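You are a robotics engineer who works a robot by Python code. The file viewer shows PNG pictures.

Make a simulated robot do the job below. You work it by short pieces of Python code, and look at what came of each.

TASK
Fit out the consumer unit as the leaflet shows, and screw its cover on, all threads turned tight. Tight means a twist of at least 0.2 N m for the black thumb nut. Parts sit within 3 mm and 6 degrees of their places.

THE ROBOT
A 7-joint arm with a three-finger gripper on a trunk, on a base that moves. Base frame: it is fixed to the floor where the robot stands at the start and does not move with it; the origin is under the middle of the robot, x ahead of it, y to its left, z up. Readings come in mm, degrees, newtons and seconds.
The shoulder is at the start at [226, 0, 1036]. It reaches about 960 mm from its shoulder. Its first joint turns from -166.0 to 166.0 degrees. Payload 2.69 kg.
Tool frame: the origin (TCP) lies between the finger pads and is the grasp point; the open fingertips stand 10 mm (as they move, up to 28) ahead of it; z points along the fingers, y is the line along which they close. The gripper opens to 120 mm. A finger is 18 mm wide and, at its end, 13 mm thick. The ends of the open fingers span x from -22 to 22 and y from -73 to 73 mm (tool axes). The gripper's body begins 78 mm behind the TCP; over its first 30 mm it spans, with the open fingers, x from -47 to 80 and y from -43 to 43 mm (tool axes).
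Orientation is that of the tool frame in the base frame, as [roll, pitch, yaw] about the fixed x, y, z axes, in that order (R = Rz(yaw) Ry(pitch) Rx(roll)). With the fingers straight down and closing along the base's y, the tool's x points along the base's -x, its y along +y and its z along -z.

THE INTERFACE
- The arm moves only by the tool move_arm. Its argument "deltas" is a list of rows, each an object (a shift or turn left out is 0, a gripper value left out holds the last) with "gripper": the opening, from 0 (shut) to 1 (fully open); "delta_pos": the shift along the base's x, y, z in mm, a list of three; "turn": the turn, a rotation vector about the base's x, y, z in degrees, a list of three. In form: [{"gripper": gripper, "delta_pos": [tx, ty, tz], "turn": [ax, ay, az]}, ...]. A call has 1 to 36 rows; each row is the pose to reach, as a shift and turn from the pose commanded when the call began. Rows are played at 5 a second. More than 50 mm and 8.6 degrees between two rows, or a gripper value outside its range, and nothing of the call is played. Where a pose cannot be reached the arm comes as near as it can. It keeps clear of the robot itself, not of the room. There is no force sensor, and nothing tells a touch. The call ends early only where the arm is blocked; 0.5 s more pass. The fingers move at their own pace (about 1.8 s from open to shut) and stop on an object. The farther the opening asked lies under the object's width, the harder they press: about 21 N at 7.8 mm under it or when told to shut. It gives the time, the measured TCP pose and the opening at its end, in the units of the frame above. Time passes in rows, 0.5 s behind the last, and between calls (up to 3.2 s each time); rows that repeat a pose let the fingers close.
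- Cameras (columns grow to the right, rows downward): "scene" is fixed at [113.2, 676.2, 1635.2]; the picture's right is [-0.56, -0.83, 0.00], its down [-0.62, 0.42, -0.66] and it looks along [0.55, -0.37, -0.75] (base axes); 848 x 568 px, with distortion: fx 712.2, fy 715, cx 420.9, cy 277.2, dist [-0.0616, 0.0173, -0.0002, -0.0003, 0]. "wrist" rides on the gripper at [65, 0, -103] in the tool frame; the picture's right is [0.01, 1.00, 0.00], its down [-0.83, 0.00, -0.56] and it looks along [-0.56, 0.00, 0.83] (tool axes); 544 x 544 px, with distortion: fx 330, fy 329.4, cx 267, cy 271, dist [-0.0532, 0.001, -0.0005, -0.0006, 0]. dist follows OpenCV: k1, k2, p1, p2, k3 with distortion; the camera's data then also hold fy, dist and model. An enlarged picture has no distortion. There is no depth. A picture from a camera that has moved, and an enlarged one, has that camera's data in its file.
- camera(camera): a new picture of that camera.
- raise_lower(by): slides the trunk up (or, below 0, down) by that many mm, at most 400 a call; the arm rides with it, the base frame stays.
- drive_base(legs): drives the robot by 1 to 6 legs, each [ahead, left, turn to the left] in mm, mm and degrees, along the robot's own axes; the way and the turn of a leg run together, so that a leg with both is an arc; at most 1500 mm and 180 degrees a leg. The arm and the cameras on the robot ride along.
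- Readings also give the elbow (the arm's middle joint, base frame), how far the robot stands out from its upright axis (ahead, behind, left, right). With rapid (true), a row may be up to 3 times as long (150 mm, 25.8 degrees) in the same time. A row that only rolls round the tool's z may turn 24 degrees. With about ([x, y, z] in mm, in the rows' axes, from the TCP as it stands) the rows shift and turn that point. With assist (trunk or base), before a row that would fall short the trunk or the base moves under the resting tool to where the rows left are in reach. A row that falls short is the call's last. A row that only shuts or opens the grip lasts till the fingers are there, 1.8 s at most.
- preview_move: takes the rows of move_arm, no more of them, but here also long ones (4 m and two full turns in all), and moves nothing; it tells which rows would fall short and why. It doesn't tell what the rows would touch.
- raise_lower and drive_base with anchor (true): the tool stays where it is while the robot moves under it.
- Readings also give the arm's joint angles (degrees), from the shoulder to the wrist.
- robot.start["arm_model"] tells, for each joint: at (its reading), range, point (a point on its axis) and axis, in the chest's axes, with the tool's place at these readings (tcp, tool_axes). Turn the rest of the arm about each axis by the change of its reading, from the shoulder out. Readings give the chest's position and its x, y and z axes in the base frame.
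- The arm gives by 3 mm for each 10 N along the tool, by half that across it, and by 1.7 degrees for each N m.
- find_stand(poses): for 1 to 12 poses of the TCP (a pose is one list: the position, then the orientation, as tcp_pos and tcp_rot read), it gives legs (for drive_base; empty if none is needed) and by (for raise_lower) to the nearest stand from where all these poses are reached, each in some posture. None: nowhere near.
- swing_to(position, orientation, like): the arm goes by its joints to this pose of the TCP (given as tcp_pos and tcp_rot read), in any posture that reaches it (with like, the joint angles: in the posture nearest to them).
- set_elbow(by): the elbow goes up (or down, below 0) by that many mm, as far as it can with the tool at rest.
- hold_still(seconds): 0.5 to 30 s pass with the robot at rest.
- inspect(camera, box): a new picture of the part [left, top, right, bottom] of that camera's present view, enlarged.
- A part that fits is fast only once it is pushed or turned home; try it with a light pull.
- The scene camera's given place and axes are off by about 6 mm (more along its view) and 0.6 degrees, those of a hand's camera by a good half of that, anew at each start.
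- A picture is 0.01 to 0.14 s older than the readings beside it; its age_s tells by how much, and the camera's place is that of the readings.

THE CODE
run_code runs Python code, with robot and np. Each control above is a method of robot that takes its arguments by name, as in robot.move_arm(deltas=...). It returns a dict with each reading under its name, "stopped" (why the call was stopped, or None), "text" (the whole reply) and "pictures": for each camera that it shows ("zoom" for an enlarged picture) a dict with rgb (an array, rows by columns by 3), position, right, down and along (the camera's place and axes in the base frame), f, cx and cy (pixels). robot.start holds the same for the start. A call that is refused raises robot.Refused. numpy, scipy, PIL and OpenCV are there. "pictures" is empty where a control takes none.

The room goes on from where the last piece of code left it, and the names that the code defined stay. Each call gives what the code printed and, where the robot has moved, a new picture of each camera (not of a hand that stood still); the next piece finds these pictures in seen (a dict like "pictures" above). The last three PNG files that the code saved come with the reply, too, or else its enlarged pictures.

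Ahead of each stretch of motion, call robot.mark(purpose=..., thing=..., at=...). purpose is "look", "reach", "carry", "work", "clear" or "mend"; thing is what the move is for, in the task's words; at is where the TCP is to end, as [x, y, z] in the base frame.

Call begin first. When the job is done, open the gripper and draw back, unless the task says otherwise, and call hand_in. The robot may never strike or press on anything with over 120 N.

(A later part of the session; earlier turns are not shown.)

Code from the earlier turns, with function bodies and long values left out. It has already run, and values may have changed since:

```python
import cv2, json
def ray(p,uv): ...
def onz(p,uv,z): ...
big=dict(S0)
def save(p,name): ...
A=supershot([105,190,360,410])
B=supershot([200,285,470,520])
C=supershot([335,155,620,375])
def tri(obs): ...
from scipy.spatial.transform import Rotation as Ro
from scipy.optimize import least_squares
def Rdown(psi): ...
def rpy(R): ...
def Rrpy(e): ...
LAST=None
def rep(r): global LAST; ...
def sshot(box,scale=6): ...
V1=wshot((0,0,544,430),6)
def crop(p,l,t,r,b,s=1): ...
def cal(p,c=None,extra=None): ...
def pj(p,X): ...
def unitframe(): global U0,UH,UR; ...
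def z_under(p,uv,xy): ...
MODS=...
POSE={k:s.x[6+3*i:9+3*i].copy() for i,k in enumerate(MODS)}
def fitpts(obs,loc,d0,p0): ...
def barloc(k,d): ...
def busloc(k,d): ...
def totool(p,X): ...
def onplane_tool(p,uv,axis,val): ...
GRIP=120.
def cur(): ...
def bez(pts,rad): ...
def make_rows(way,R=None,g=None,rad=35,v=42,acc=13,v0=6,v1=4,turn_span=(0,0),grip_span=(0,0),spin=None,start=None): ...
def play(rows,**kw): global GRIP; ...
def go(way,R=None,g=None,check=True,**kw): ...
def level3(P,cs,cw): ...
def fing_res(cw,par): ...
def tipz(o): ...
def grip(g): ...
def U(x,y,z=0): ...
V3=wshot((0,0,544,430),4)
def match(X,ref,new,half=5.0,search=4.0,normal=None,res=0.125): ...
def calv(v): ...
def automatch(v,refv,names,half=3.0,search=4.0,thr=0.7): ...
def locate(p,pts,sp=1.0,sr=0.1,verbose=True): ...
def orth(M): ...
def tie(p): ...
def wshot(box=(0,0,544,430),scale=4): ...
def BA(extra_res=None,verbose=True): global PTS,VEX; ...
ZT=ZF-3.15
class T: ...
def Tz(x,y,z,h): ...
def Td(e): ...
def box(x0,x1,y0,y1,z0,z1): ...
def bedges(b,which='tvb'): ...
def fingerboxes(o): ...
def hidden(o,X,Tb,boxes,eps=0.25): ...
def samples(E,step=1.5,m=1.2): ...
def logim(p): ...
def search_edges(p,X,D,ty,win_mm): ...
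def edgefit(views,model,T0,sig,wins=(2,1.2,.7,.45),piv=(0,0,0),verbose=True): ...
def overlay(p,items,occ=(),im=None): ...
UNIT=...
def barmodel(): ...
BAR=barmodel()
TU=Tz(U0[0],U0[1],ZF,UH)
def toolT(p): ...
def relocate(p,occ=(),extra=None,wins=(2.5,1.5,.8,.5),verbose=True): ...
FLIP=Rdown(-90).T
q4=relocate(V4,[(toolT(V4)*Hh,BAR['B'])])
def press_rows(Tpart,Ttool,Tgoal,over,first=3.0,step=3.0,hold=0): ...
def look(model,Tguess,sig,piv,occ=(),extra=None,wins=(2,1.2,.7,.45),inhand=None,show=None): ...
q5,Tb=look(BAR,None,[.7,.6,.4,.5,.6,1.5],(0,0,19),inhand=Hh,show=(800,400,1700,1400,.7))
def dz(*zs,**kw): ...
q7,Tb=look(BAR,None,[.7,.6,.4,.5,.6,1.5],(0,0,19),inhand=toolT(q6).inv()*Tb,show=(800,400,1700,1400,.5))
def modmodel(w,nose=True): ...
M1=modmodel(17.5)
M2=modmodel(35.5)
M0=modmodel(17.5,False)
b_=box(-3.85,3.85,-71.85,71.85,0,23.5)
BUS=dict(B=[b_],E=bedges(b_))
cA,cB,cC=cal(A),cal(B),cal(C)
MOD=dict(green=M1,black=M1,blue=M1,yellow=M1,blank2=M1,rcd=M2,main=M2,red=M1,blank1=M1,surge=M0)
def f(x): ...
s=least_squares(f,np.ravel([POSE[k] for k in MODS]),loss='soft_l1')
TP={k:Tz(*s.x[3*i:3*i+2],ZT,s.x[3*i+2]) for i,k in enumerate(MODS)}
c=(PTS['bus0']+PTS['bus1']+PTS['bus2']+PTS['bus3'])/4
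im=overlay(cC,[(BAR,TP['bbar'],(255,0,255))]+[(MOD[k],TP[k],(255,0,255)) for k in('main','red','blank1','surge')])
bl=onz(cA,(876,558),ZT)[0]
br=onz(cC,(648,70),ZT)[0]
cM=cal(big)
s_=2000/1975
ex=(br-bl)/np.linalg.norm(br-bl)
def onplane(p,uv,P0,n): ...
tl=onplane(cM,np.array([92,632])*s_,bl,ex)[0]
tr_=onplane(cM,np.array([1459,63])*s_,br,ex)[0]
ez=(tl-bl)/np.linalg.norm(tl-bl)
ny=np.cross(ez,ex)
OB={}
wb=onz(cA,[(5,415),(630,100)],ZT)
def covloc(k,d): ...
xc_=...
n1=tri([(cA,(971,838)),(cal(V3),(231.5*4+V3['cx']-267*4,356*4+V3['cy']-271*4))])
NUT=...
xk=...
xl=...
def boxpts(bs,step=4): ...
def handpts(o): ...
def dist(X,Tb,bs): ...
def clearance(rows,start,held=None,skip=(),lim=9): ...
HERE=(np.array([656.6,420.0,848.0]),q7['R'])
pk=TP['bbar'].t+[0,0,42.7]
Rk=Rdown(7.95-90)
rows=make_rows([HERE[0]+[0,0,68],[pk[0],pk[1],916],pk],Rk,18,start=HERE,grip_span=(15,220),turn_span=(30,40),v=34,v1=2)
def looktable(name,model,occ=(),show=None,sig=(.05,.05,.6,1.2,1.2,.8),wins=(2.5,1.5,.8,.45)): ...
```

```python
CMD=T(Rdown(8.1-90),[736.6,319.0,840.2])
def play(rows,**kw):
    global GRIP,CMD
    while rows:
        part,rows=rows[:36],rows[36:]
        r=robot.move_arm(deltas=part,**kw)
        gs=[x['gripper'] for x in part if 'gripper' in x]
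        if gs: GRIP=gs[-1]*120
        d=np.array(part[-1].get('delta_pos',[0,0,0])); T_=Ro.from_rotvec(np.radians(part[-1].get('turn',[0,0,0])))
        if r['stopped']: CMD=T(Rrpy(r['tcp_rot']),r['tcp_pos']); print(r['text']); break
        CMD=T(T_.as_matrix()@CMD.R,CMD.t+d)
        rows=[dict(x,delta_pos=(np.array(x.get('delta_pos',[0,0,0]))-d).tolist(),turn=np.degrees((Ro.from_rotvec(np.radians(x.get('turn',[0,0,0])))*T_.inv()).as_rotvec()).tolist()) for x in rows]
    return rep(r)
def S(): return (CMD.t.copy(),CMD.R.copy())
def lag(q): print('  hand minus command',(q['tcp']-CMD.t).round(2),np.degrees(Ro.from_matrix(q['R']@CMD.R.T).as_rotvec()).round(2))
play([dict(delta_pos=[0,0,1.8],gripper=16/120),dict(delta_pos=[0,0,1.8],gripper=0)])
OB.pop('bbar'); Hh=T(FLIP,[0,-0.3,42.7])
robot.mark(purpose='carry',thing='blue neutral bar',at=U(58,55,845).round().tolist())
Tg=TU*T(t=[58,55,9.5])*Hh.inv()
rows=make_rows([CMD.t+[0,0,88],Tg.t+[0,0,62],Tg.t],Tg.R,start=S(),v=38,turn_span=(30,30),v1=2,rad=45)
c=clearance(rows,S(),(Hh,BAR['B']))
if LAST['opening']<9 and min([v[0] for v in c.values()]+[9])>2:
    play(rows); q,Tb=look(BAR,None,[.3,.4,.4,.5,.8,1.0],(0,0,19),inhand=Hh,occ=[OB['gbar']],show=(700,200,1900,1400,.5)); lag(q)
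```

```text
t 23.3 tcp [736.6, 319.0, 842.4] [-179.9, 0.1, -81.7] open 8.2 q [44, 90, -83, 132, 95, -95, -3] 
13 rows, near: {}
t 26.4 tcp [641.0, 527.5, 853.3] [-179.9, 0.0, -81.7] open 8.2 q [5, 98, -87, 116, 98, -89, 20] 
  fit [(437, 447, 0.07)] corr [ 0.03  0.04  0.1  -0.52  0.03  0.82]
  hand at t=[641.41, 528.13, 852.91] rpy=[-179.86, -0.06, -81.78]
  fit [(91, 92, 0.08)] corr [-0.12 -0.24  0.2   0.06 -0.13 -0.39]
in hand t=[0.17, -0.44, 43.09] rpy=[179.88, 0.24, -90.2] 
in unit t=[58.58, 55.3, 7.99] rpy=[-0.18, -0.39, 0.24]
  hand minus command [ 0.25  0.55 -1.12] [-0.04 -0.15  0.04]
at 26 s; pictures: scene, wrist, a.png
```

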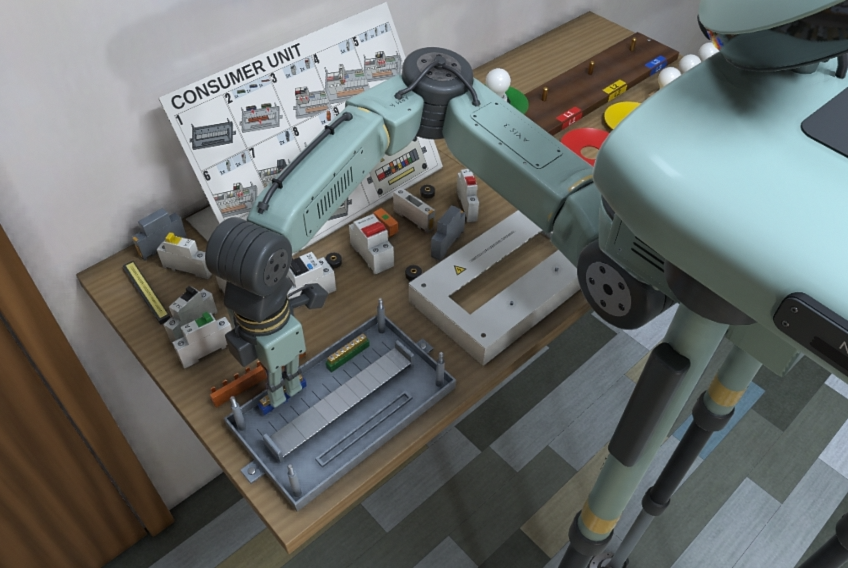

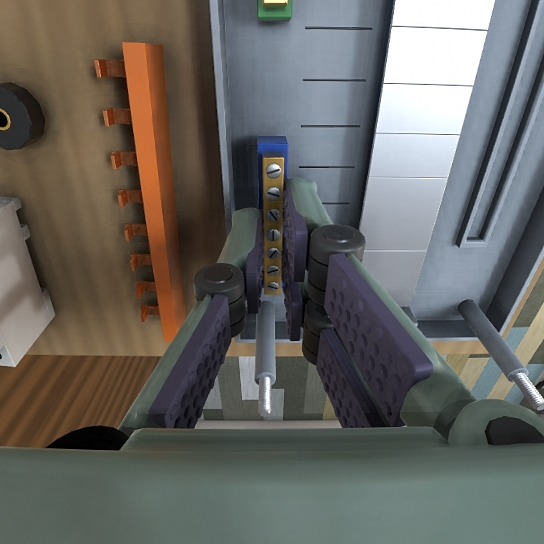

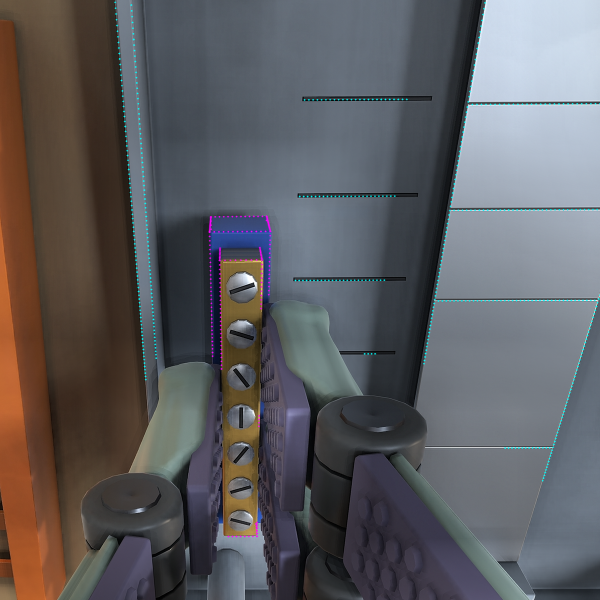

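```python
def flat(Tp):
    return Tz(*Tp.t,np.degrees(np.arctan2(Tp.R[1,0],Tp.R[0,0])))
Hh=toolT(q).inv()*Tb
robot.mark(purpose='work',thing='blue neutral bar',at=U(58,55,845).round().tolist())
rows=press_rows(flat(Tb),toolT(q),TU*T(t=[58,55,0.5]),6,first=2,hold=1)
e=rows[-1]; rows+=[dict(e,delta_pos=(np.array(e['delta_pos'])+[0,0,z]).tolist()) for z in(4,8,10.5)]
play(rows)
q,Tb=look(BAR,None,[.3,.4,.4,.5,.8,1.0],(0,0,19),inhand=Hh,occ=[OB['gbar']],show=(700,200,1900,1400,.4)); lag(q)
```

```text
t 28.8 tcp [641.5, 526.7, 852.1] [-179.8, 0.0, -82.2] open 8.2 q [5, 98, -87, 116, 98, -89, 20] 
  fit [(427, 437, 0.08)] corr [-0.01  0.02  0.08  0.32 -0.32  1.8 ]
  hand at t=[641.11, 527.42, 849.77] rpy=[-179.85, 0.05, -82.32]
  fit [(91, 93, 0.1)] corr [-0.11  0.11 -0.07 -0.02  0.02 -0.07]
in hand t=[0.18, -0.39, 43.17] rpy=[179.77, 0.13, -90.14] 
in unit t=[58.14, 54.7, 4.78] rpy=[-0.18, -0.28, -0.37]
  hand minus command [ 0.48  0.22 -1.27] [ 0.07 -0.15 -0.26]
at 29 s; pictures: scene, wrist, a.png
```

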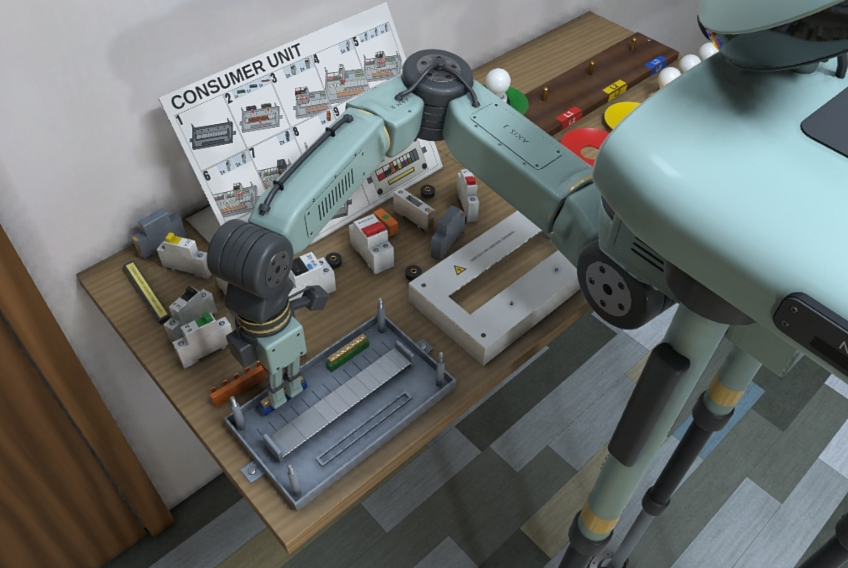

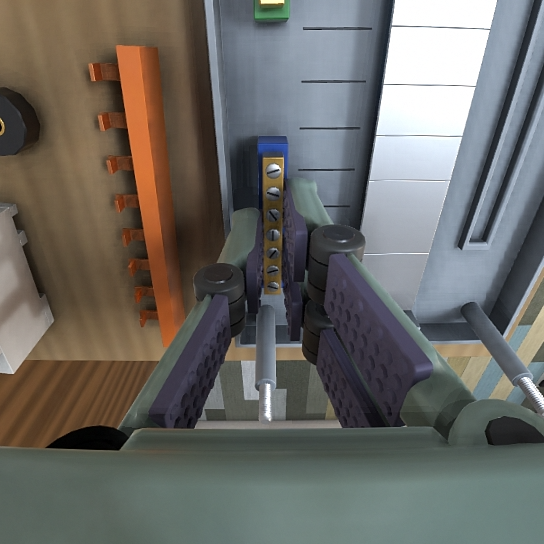

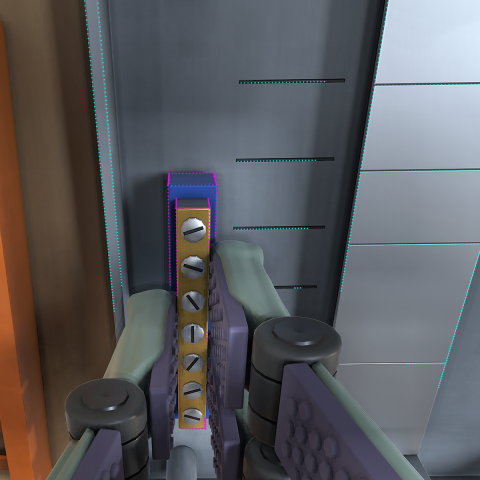

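```python
Hh=toolT(q).inv()*Tb
robot.mark(purpose='mend',thing='blue neutral bar',at=U(58,55,845).round().tolist())
play(press_rows(flat(Tb),toolT(q),TU*T(t=[58,55,0.5]),6,first=1,step=2.5,hold=1))
q,Tb=look(BAR,None,[.3,.4,.4,.5,.8,1.0],(0,0,19),inhand=Hh,occ=[OB['gbar']]); lag(q)
Z=sshot([240,320,380,425]); cZ=cal(Z)
Tg_=edgefit([(cZ,[])],BAR,OB['gbar'][0],[.3,.1,.1,.1,.1,1.5]); print('green in unit',TU.inv()*Tg_)
Tu_=edgefit([(cZ,[OB['gbar']])],UNIT,TU,[.01,.01,.05,.3,.3,.3]); print(TU.inv()*Tu_)
save(Z,'a.png')
```

```text
t 30.2 tcp [641.4, 527.2, 846.0] [-179.9, 0.1, -81.7] open 8.2 q [5, 97, -88, 116, 97, -89, 20] 
  fit [(420, 432, 0.07)] corr [ 0.02  0.06  0.09  0.18 -0.03  0.41]
  hand at t=[641.07, 527.29, 845.52] rpy=[-179.84, 0.05, -81.82]
  fit [(94, 94, 0.1)] corr [-0.08  0.11  0.01  0.02  0.02  0.02]
in hand t=[0.19, -0.37, 43.14] rpy=[179.69, 0.02, -90.14] 
in unit t=[58.06, 54.57, 0.55] rpy=[-0.27, -0.18, 0.14]
  hand minus command [ 0.62 -0.18  4.76] [ 0.07 -0.15 -0.12]
  fit [(222, 225, 0.1)] corr [ 0.05  0.06  0.    0.02  0.04 -0.23]
green in unit t=[58.02, -54.96, 0.27] rpy=[0.05, 0.06, 0.0]
  fit [(635, 709, 0.01)] corr [ 0.   -0.   -0.04  0.31  0.17  0.14]
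t=[0.31, 0.17, 0.14] rpy=[0.0, -0.0, -0.04]
at 30 s; pictures: scene, wrist, a.png
```

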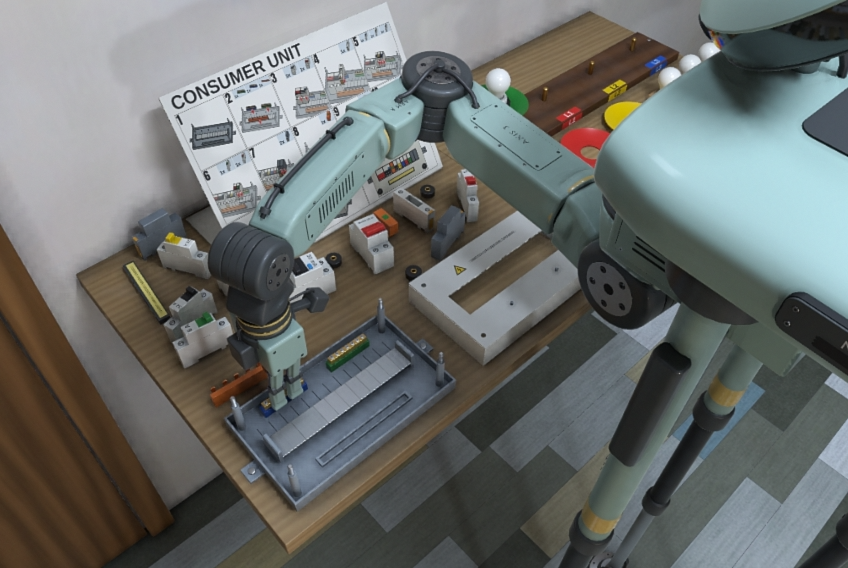

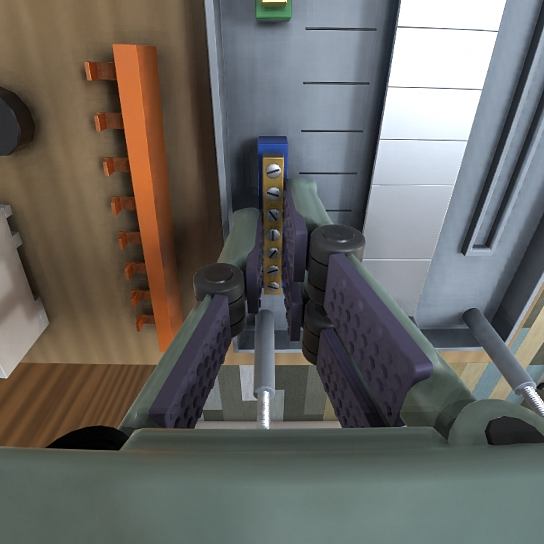

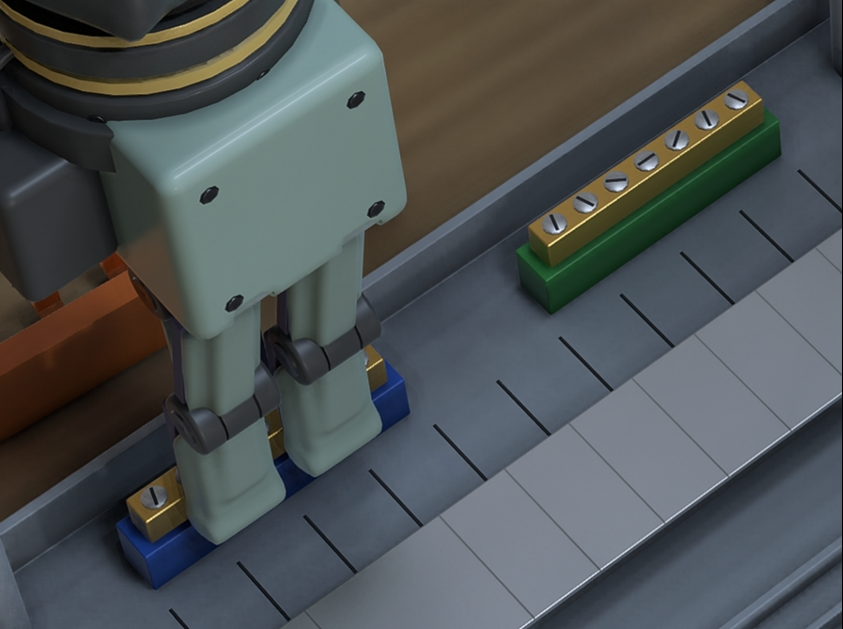

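```python
Hh=toolT(q).inv()*Tb
robot.mark(purpose='work',thing='blue neutral bar',at=U(58,55,845).round().tolist())
dz(4,6.5,7.6,7.6)
q,Tb=look(BAR,None,[.3,.4,.4,.5,.8,1.0],(0,0,19),inhand=Hh,occ=[OB['gbar']]); lag(q)
save(np.zeros((8,8,3),np.uint8),'n.png')
```

```text
t 31.1 tcp [641.5, 527.2, 846.0] [180.0, 0.0, -81.7] open 8.2 q [5, 97, -88, 116, 97, -89, 20] 
  fit [(420, 430, 0.06)] corr [ 0.01  0.05  0.09  0.17 -0.12  0.41]
  hand at t=[641.13, 527.36, 845.49] rpy=[-179.95, -0.01, -81.81]
  fit [(94, 94, 0.09)] corr [-0.08  0.05 -0.   -0.01 -0.    0.06]
in hand t=[0.22, -0.34, 43.09] rpy=[179.61, -0.02, -90.14] 
in unit t=[58.03, 54.56, 0.57] rpy=[-0.4, -0.03, 0.15]
  hand minus command [ 0.68 -0.11 -2.87] [-0.   -0.06 -0.12]
at 31 s; pictures: scene, wrist, n.png
```

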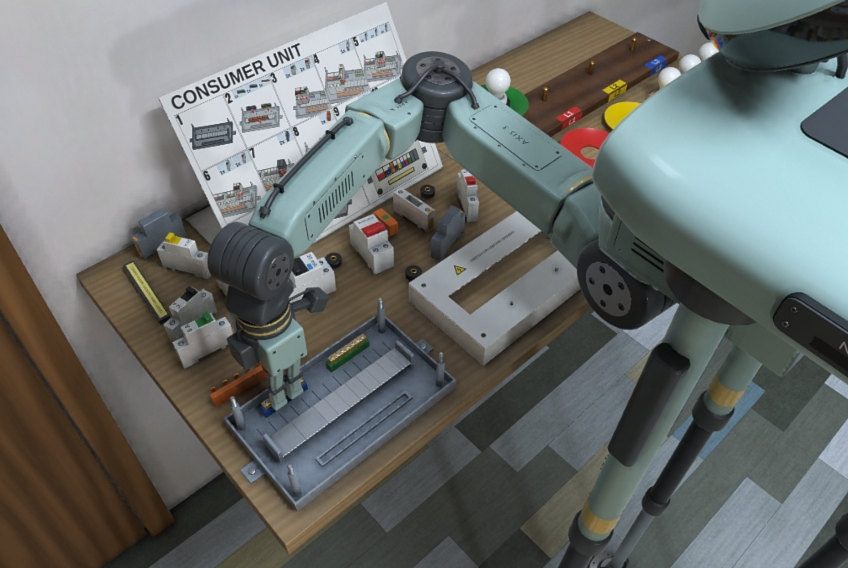

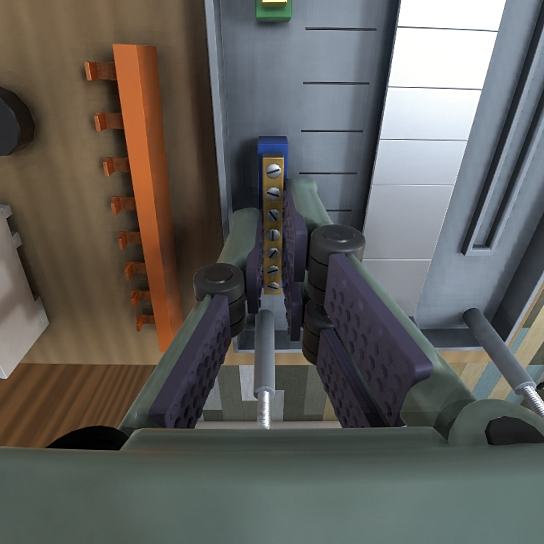

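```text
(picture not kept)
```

```python
OB['bbar']=(TU*T(t=[58,55,.4]),BAR['B'])
TR=dict(B=[box(-7.2,-4.4,-76.6,76.6,0,4),box(4.4,7.2,-76.6,76.6,0,4),box(-7.2,7.2,-76.6,-72.6,0,4),box(-7.2,7.2,72.6,76.6,0,4)],E=bedges(box(-7.2,7.2,-76.6,76.6,0,4),'t')+bedges(box(-4.6,4.6,-72.8,72.8,0,4),'t'))
qq=[relocate(V1,verbose=False),q4,q5]
Tt=edgefit([(x,[(toolT(x),fingerboxes(x['open']))]) for x in qq],TR,TU*T(t=[-47.9,0,0]),[.01,.01,.01,1,1,1],wins=(1,.6,.4)); print(TU.inv()*Tt)
im=overlay(q5,[(TR,Tt,(255,0,255))]); save(cv2.resize(im[620:1000,1850:2250],None,fx=1.5,fy=1.5),'b.png')
pk=TP['bus'].t.copy(); pk[2]=ZT+13.5+26.6+1.0; Rk=Rdown(4.19-90)
robot.mark(purpose='clear',thing='blue neutral bar',at=[641,527,880])
play([dict(delta_pos=[0,0,-1.2],gripper=12.5/120)])
robot.mark(purpose='reach',thing='orange busbar',at=pk.round().tolist())
rows=make_rows([CMD.t+[0,0,30],[pk[0],pk[1],877],pk],Rk,18,start=S(),grip_span=(10,60),turn_span=(15,25),v=26,v1=2,rad=22)
c=clearance(rows,S())
if min([v[0] for v in c.values()]+[9])>1.2:
    play(rows); q,Hh=looktable('bus',BUS,show=(700,0,1700,1600,.5)); lag(q)
```

```text
fit [(402, 414, 0.07), (157, 212, 0.07), (152, 207, 0.07)] corr [ 0.   -0.    0.    0.04 -0.06 -0.15]
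t=[-47.86, -0.06, -0.15] rpy=[0.0, -0.0, 0.0]
t 31.9 tcp [639.8, 527.3, 846.7] [-179.9, 0.1, -81.7] open 12.4 q [5, 97, -88, 116, 97, -89, 20] 
6 rows, near: {'unit': (7.0, 0), 'bbar': (1.6, 0), 'bus': (4.2, 5)}
t 33.5 tcp [693.9, 538.6, 840.0] [-179.8, -0.3, -85.6] open 17.7 q [6, 97, -89, 108, 97, -89, 15] 
  fit [(98, 322, 0.0)] corr [ 0.   -0.    0.12  0.32  0.11  0.45]
in hand t=[-0.16, 0.7, 40.91] rpy=[-179.66, -0.18, -89.88] 
world t=[694.28, 538.89, 798.55] rpy=[0.0, -0.0, 4.31]
  hand minus command [ 0.87  0.26 -0.32] [-0.32 -0.21  0.24]
at 34 s; pictures: scene, wrist, b.png, a.png
```

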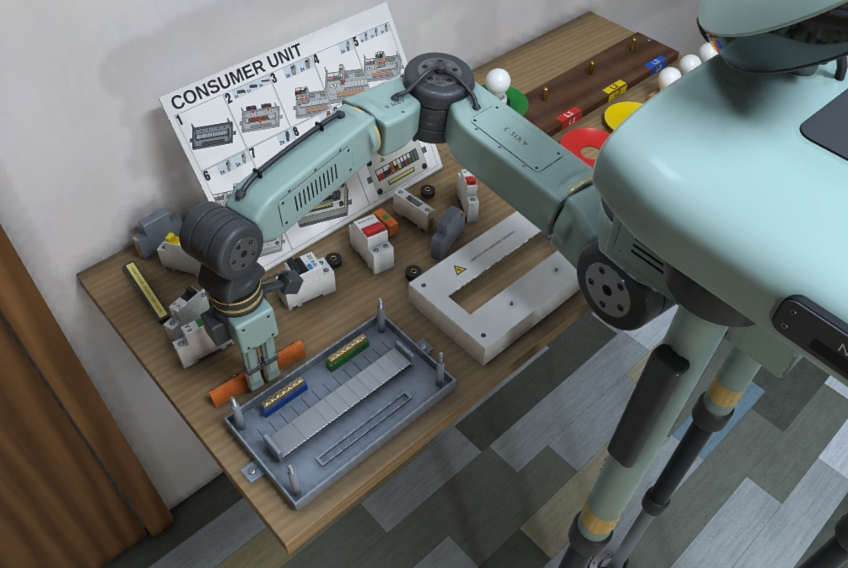

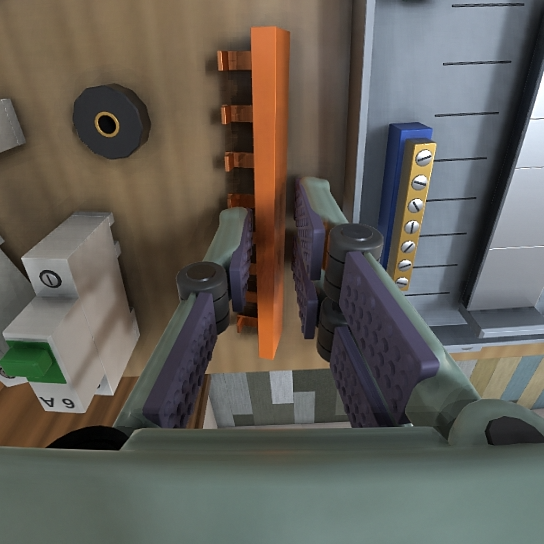

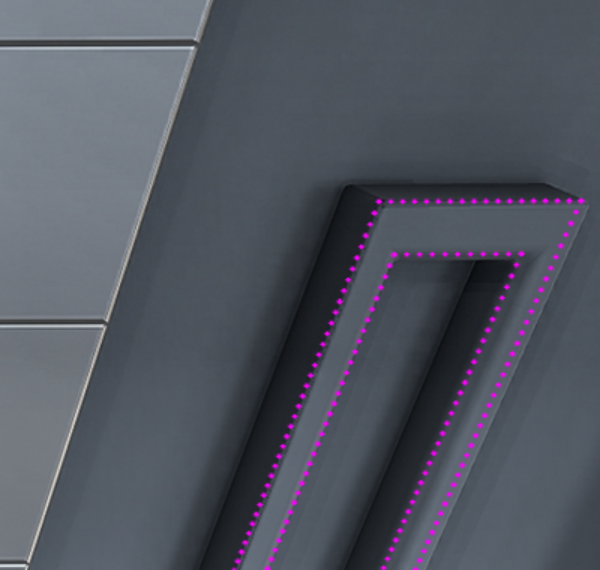

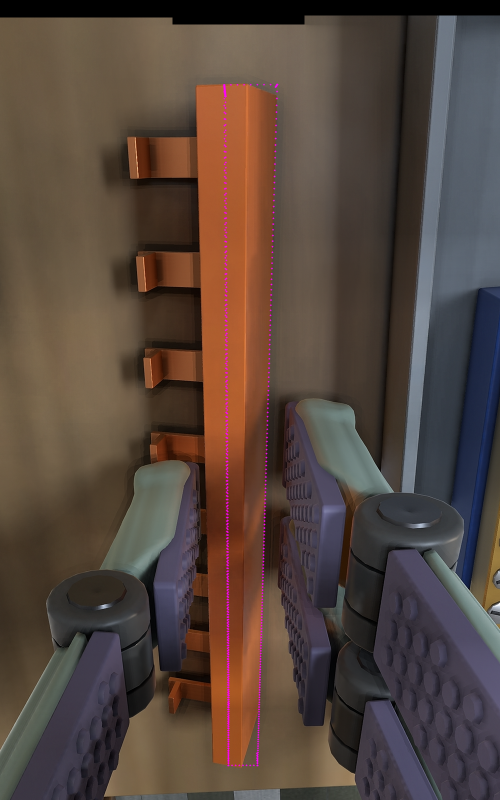

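```python
fo=[(toolT(q),fingerboxes(18))]
for a in(8,12,16):
    Tl=edgefit([(q,fo)],BUS,TP['bus']*T(t=[3.85,0,0])*Td(np.array([0,a,0,0,0,0.]))*T(t=[-3.85,0,0.5]),[.05,4,.5,1,1,.3],(2,1.2,.7,.45),(3.85,0,0)); print(TP['bus'].inv()*Tl)
save(crop(A,600,880,1250,1320,1.5),'b.png')
q4b=crop(q4,500,1120,1000,1500,2); save(q4b,'c.png')
Z=sshot([200,325,320,415]); save(Z,'a.png')
```

```text
fit [(315, 318, 0.03)] corr [ 0.    5.79  0.14 -1.18  0.13  0.02]
t=[-0.98, 0.12, 1.6] rpy=[0.03, 13.79, 0.14]
  fit [(315, 318, 0.01)] corr [ 0.    1.78  0.14 -1.22  0.13 -0.01]
t=[-0.98, 0.13, 1.65] rpy=[0.03, 13.78, 0.14]
  fit [(315, 318, 0.0)] corr [ 0.   -2.23  0.14 -1.26  0.14 -0.04]
t=[-0.97, 0.13, 1.7] rpy=[0.04, 13.77, 0.14]
at 34 s; pictures: b.png, c.png, a.png
```

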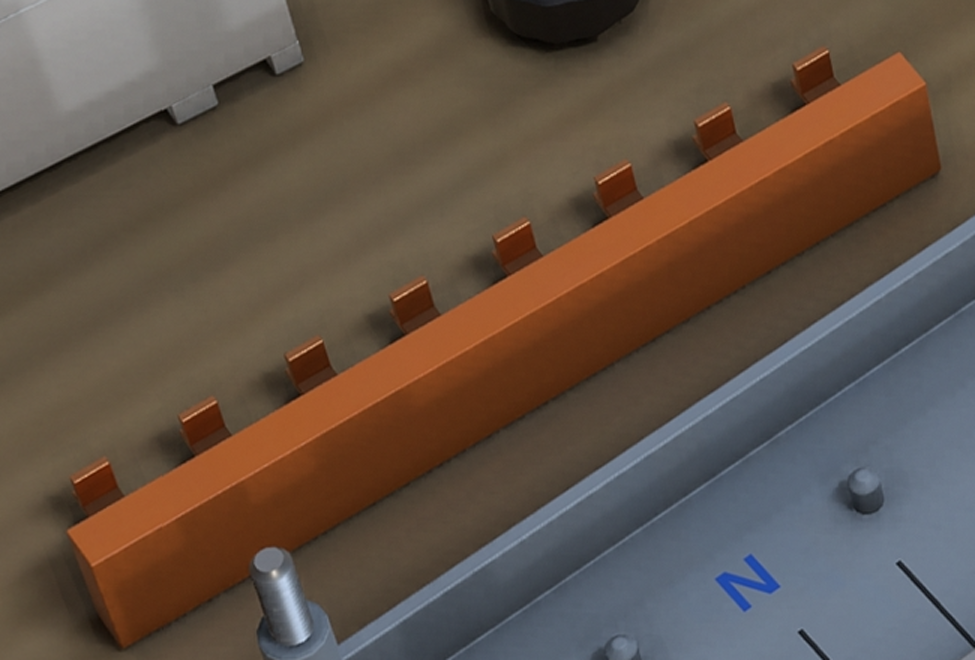

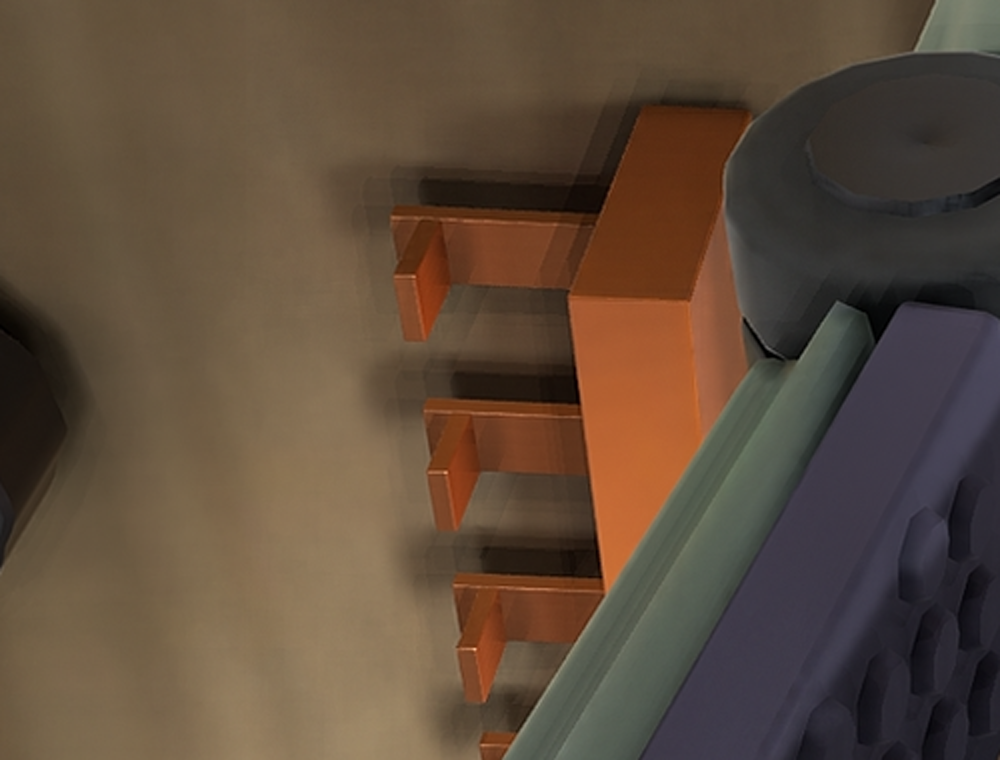

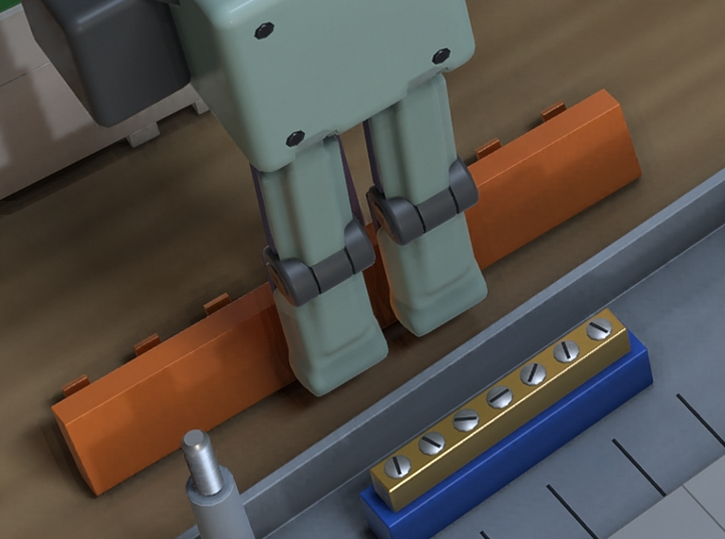

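```python
pin=tri([(cal(crop(A,600,880,1250,1320,1.5)),(827,49)),(q4b,(404,275))]); pl=TP['bus'].inv()(pin[0]); print(pin,pl,pin[0][2]-ZT)
need=pin[0][2]+0.7-(q['tcp'][2]-27.9); print('rise',need)
assert 1<need<6.5
robot.mark(purpose='mend',thing='orange busbar',at=(CMD.t+[0,0,need]).round().tolist())
play([dict(delta_pos=[-0.3,0,need*.6]),dict(delta_pos=[-0.5,0,need])])
q,Hh=looktable('bus',BUS,show=(700,0,1700,1600,.4),sig=(.05,3,.6,1.2,1.2,.8)); lag(q)
```

```text
(array([716.5, 474.2, 812.5]), array([0., 0.])) [ 17.76322912 -66.03123812  14.39931267] 13.821285243545844
rise 1.6386655199013376
t 34.2 tcp [694.0, 539.0, 840.9] [-179.7, -0.2, -85.6] open 17.7 q [6, 97, -89, 108, 97, -89, 15] 
  fit [(192, 320, 0.0)] corr [-0.    2.64  0.13  0.12 -0.44  0.01]
in hand t=[0.86, 1.08, 42.85] rpy=[-179.79, -2.94, -89.88] 
world t=[693.2, 538.26, 798.13] rpy=[0.0, 2.64, 4.31]
  hand minus command [ 0.51  0.58 -0.43] [-0.18 -0.32  0.26]
at 34 s; pictures: scene, wrist, a.png
```

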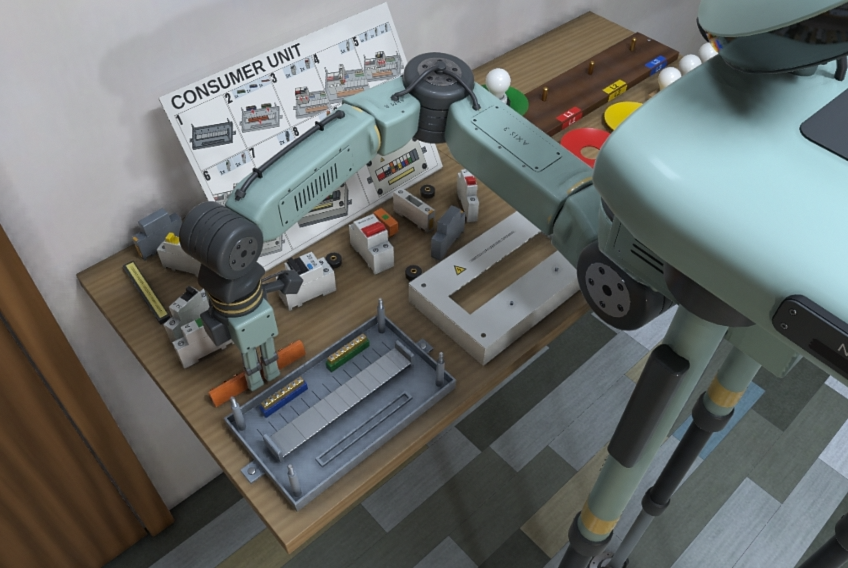

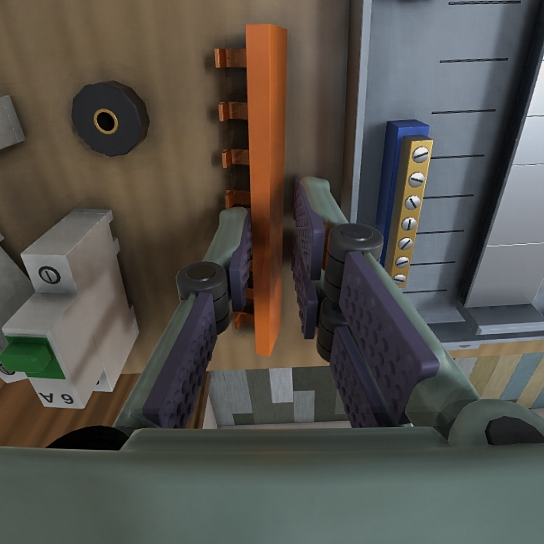

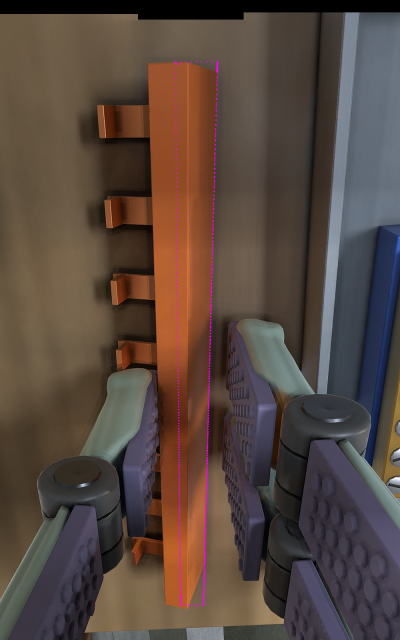

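```python
robot.mark(purpose='reach',thing='orange busbar',at=CMD.t.round().tolist())
grip(0)
V=wshot((0,0,544,430),4); q=cal(V); fo=[(toolT(q),fingerboxes(8))]
Tb=edgefit([(q,fo)],BUS,toolT(q)*T(FLIP,[0.8,-0.2,42.6]),[.4,3,.4,.5,1,1],(2,1.2,.7,.45),(0,0,20)); Hh=toolT(q).inv()*Tb; print(Hh)
save(cv2.resize(overlay(q,[(BUS,Tb,(255,0,255))],fo)[0:1600,700:1700],None,fx=.4,fy=.4,interpolation=cv2.INTER_AREA),'b.png')
if 7<LAST['opening']<9 and abs(rpy(Hh.R)[1])<3:
    OB.pop('bus'); robot.mark(purpose='carry',thing='orange busbar',at=U(-48,0,845).round().tolist())
    Tg=TU*T(t=[-47.86,0,8.5])*T(FLIP,Hh.t).inv()
    rows=make_rows([CMD.t+[0,0,50],U(58,10,CMD.t[2]+52),Tg.t+[0,0,36],Tg.t],Tg.R,start=S(),v=34,turn_span=(25,25),v1=2,rad=26)
    c=clearance(rows,S(),(Hh,BUS['B']+[box(0,21,-67,67,4,14)]))
    if min([v[0] for v in c.values()]+[9])>2:
        play(rows); q,Tb=look(BUS,None,[.3,.6,.3,.4,.6,.7],(0,0,20),inhand=Hh,occ=[OB['gbar'],OB['bbar']],show=(500,0,1700,1600,.5)); lag(q)
```

```text
t 35.0 tcp [694.1, 539.0, 841.0] [-179.7, -0.2, -86.1] open 7.8 q [6, 97, -89, 108, 97, -89, 16] 
  fit [(186, 202, 0.06)] corr [-0.19 -1.18 -0.09  0.18 -0.02  0.49]
t=[0.89, -0.79, 42.1] rpy=[179.81, 1.18, -89.91]
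10 rows, near: {'unit': (8.5, 9)}
t 37.3 tcp [543.6, 460.2, 851.5] [179.9, -0.1, -81.7] open 7.8 q [6, 101, -85, 135, 101, -86, 37] 
  fit [(706, 721, 0.08)] corr [-0.07  0.01 -0.1  -0.03  0.86 -0.82]
  hand at t=[543.55, 459.37, 852.24] rpy=[179.86, -0.06, -81.53]
  fit [(186, 203, 0.06)] corr [-0.03  0.03 -0.04  0.07  0.07  0.5 ]
in hand t=[0.83, -0.84, 41.6] rpy=[179.78, 1.15, -89.87] 
in unit t=[-47.87, 0.51, 8.81] rpy=[-0.27, -1.01, 0.17]
  hand minus command [-0.03  0.49 -0.18] [-0.08  0.13  0.3 ]
at 37 s; pictures: scene, wrist, b.png, a.png
```

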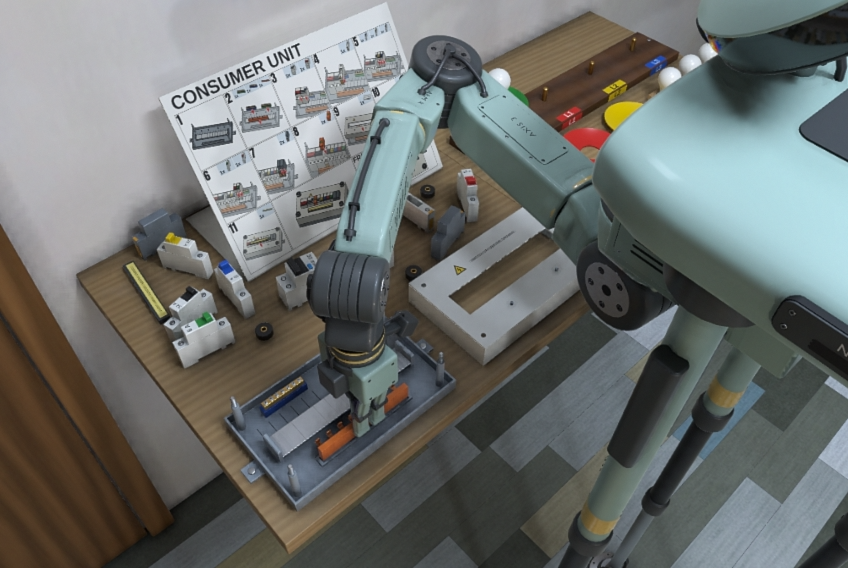

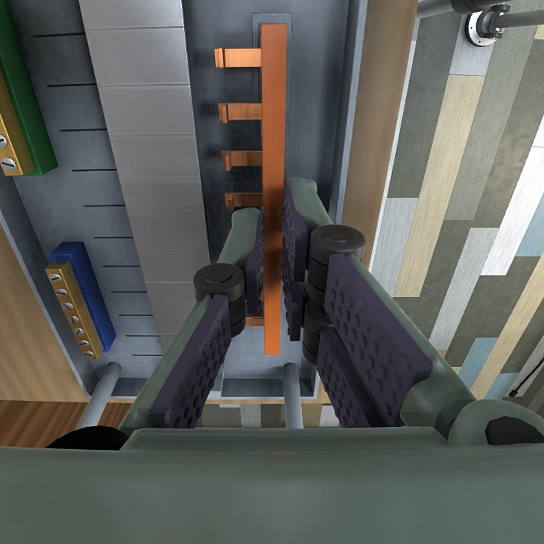

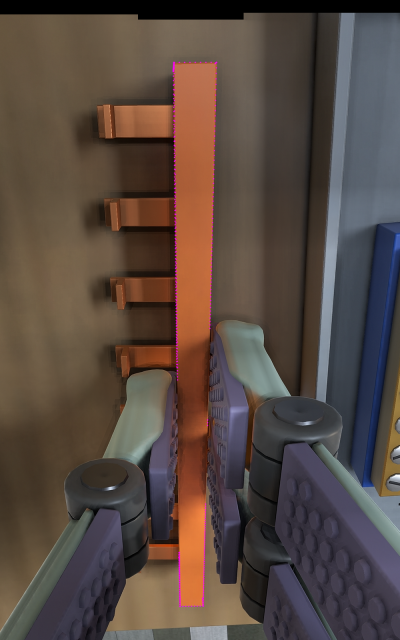

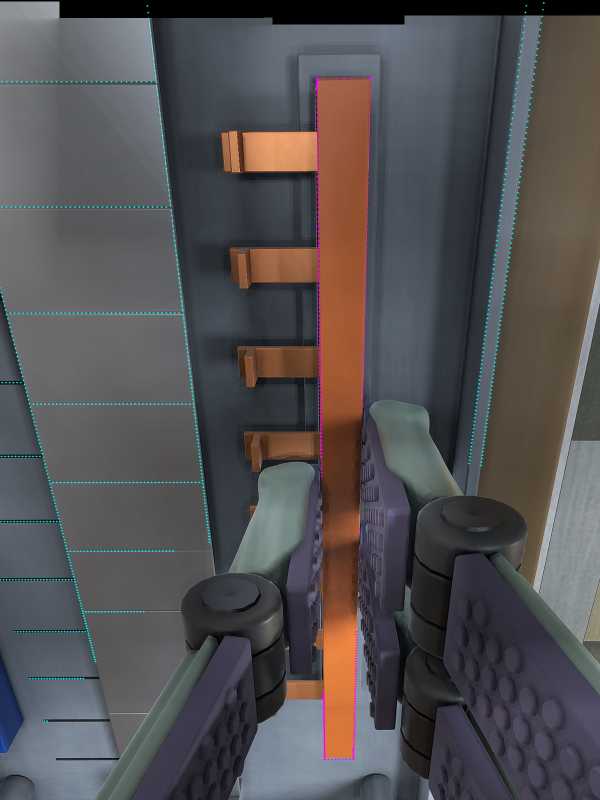

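```python
b_=box(-3.95,3.95,-71.95,71.95,0,23.3); BUS=dict(B=[b_],E=bedges(b_))
Hh=T(FLIP,[0.85,-0.45,42.0]); Tb=flat(Tb); Tb.t=Tb.t+UR@[-0.35,0,-0.4]
robot.mark(purpose='work',thing='orange busbar',at=U(-48,0,844).round().tolist())
play(press_rows(Tb,toolT(q),TU*T(t=[-47.86,0,0]),6,first=2,step=2.5,hold=1))
q,Tb=look(BUS,None,[.3,.3,.3,.4,.6,.7],(0,0,20),inhand=Hh,occ=[OB['gbar'],OB['bbar']]); lag(q)
Z=sshot([295,375,430,480]); save(Z,'a.png')
print(TU.inv()*edgefit([(cal(Z),[(toolT(q),fingerboxes(8)+[box(-47,47,-43,43,-150,-78)])])],BUS,Tb,[.3,1,.3,.3,.3,1]))
```

```text
t 39.0 tcp [545.4, 458.1, 844.5] [-180.0, -0.1, -82.1] open 7.8 q [6, 100, -86, 135, 100, -86, 38] 
  fit [(672, 689, 0.12)] corr [-0.06 -0.07 -0.13  0.84  0.45  0.09]
  hand at t=[544.07, 458.57, 844.65] rpy=[179.91, -0.06, -81.98]
  fit [(184, 199, 0.05)] corr [-0.13 -0.54 -0.07 -0.09  0.11 -0.11]
in hand t=[0.79, -0.55, 42.11] rpy=[179.87, 0.54, -89.93] 
in unit t=[-47.73, -0.33, 0.71] rpy=[-0.19, -0.45, -0.23]
  hand minus command [0.06 0.14 6.63] [-0.07  0.08  0.01]
  fit [(195, 198, 0.09)] corr [-0.12 -0.44 -0.05  0.32  0.41  0.18]
t=[-47.4, 0.08, 0.89] rpy=[-0.31, -0.89, -0.27]
at 39 s; pictures: scene, wrist, a.png
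```

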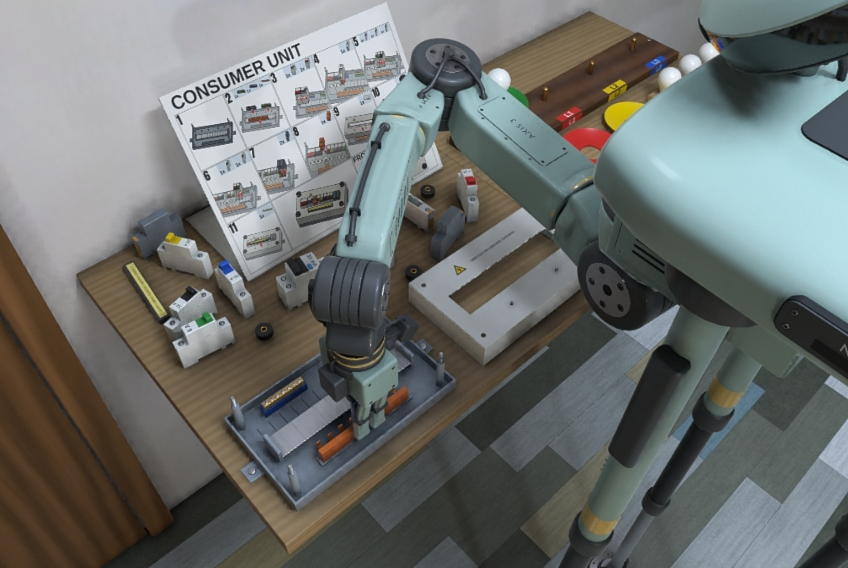

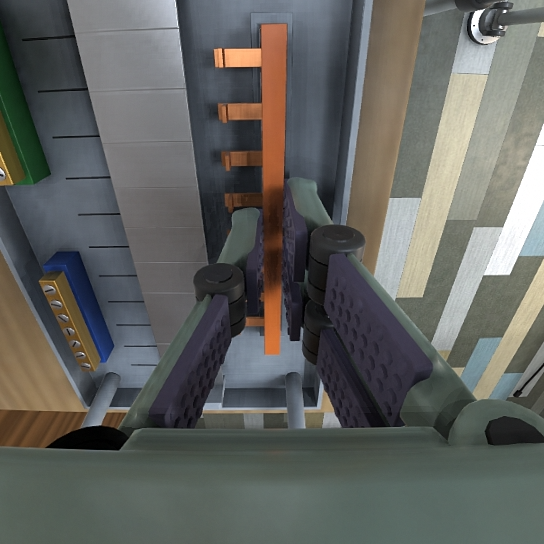

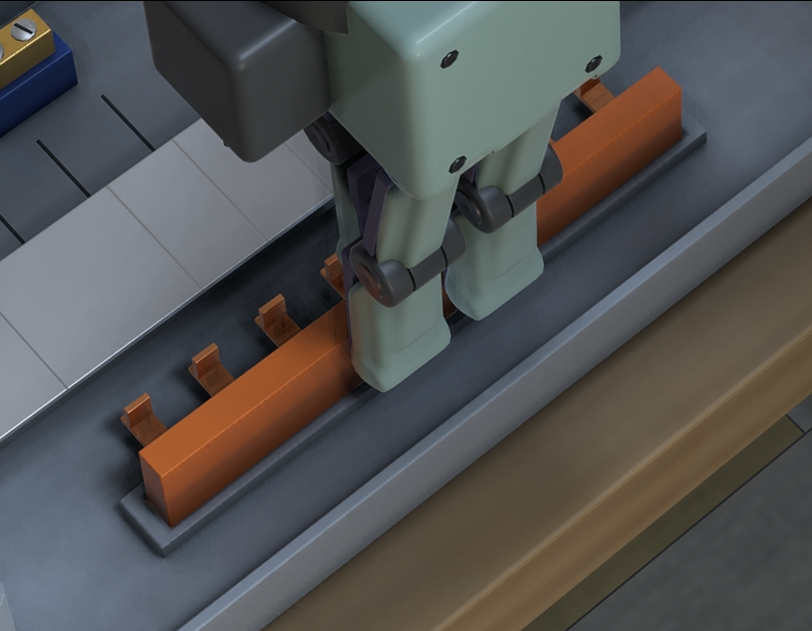

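```python
Hh=toolT(q).inv()*Tb
dz(4,7,8.3,8.3)
q,Tb2=look(BUS,None,[.1,.1,.1,.2,.2,.2],(0,0,20),inhand=Hh,occ=[OB['gbar'],OB['bbar']]); lag(q)
OB['bus']=(TU*T(t=[-47.86,0,.5]),BUS['B']+[box(0,21,-67,67,4,14)])
rose=Tb2.t[2]-Tb.t[2]; print('rose',rose)
def heading(Tp): return np.degrees(np.arctan2(Tp.R[1,0],Tp.R[0,0]))
HM=T(FLIP,[0,0,76.7])
if rose<0.6:
    robot.mark(purpose='clear',thing='orange busbar',at=[544,458,900])
    play([dict(delta_pos=[0,0,-1.3],gripper=12.5/120)])
    Tg=TP['main']*HM.inv(); robot.mark(purpose='reach',thing='main switch',at=Tg.t.round().tolist())
    rows=make_rows([CMD.t+[0,0,85],Tg.t+[0,0,55],Tg.t],Tg.R,57,start=S(),grip_span=(20,150),turn_span=(30,50),v=42,v1=2,rad=40)
    c=clearance(rows,S())
    if min([v[0] for k,v in c.items() if k!='bus']+[9])>2:
        play(rows); q,Hh=looktable('main',M2,show=(500,300,1900,1600,.55)); lag(q)
```

```text
t 39.9 tcp [545.4, 458.1, 844.5] [179.9, -0.2, -82.1] open 7.8 q [6, 100, -86, 136, 100, -86, 38] 
  fit [(672, 688, 0.12)] corr [-0.08 -0.07 -0.12  0.78  0.42 -0.  ]
  hand at t=[544.12, 458.59, 844.7] rpy=[179.84, -0.1, -81.99]
  fit [(183, 198, 0.06)] corr [-0.01 -0.06 -0.   -0.    0.01 -0.01]
in hand t=[0.78, -0.57, 42.12] rpy=[179.85, 0.59, -89.93] 
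in unit t=[-47.71, -0.33, 0.75] rpy=[-0.24, -0.43, -0.24]
  hand minus command [ 0.11  0.16 -1.62] [-0.12  0.14  0.  ]
rose 0.040798166964805205
t 40.7 tcp [544.5, 458.2, 844.9] [179.9, -0.1, -82.1] open 12.3 q [6, 100, -86, 136, 100, -86, 38] 
14 rows, near: {'bus': (1.8, 0), 'main': (6.0, 13)}
t 44.0 tcp [810.3, 285.2, 875.3] [-179.8, -0.4, -92.2] open 57.4 q [48, 94, -81, 121, 98, -96, -7] 
  fit [(239, 242, 0.1)] corr [ 0.05 -0.   -0.03  1.19 -0.23 -0.46]
in hand t=[0.03, -0.65, 77.1] rpy=[-179.54, -0.15, -90.11] 
world t=[812.23, 284.39, 798.22] rpy=[0.05, -0.0, -2.14]
  hand minus command [ 0.36  0.35 -0.06] [-0.41 -0.13 -0.13]
at 44 s; pictures: scene, wrist, a.png
```

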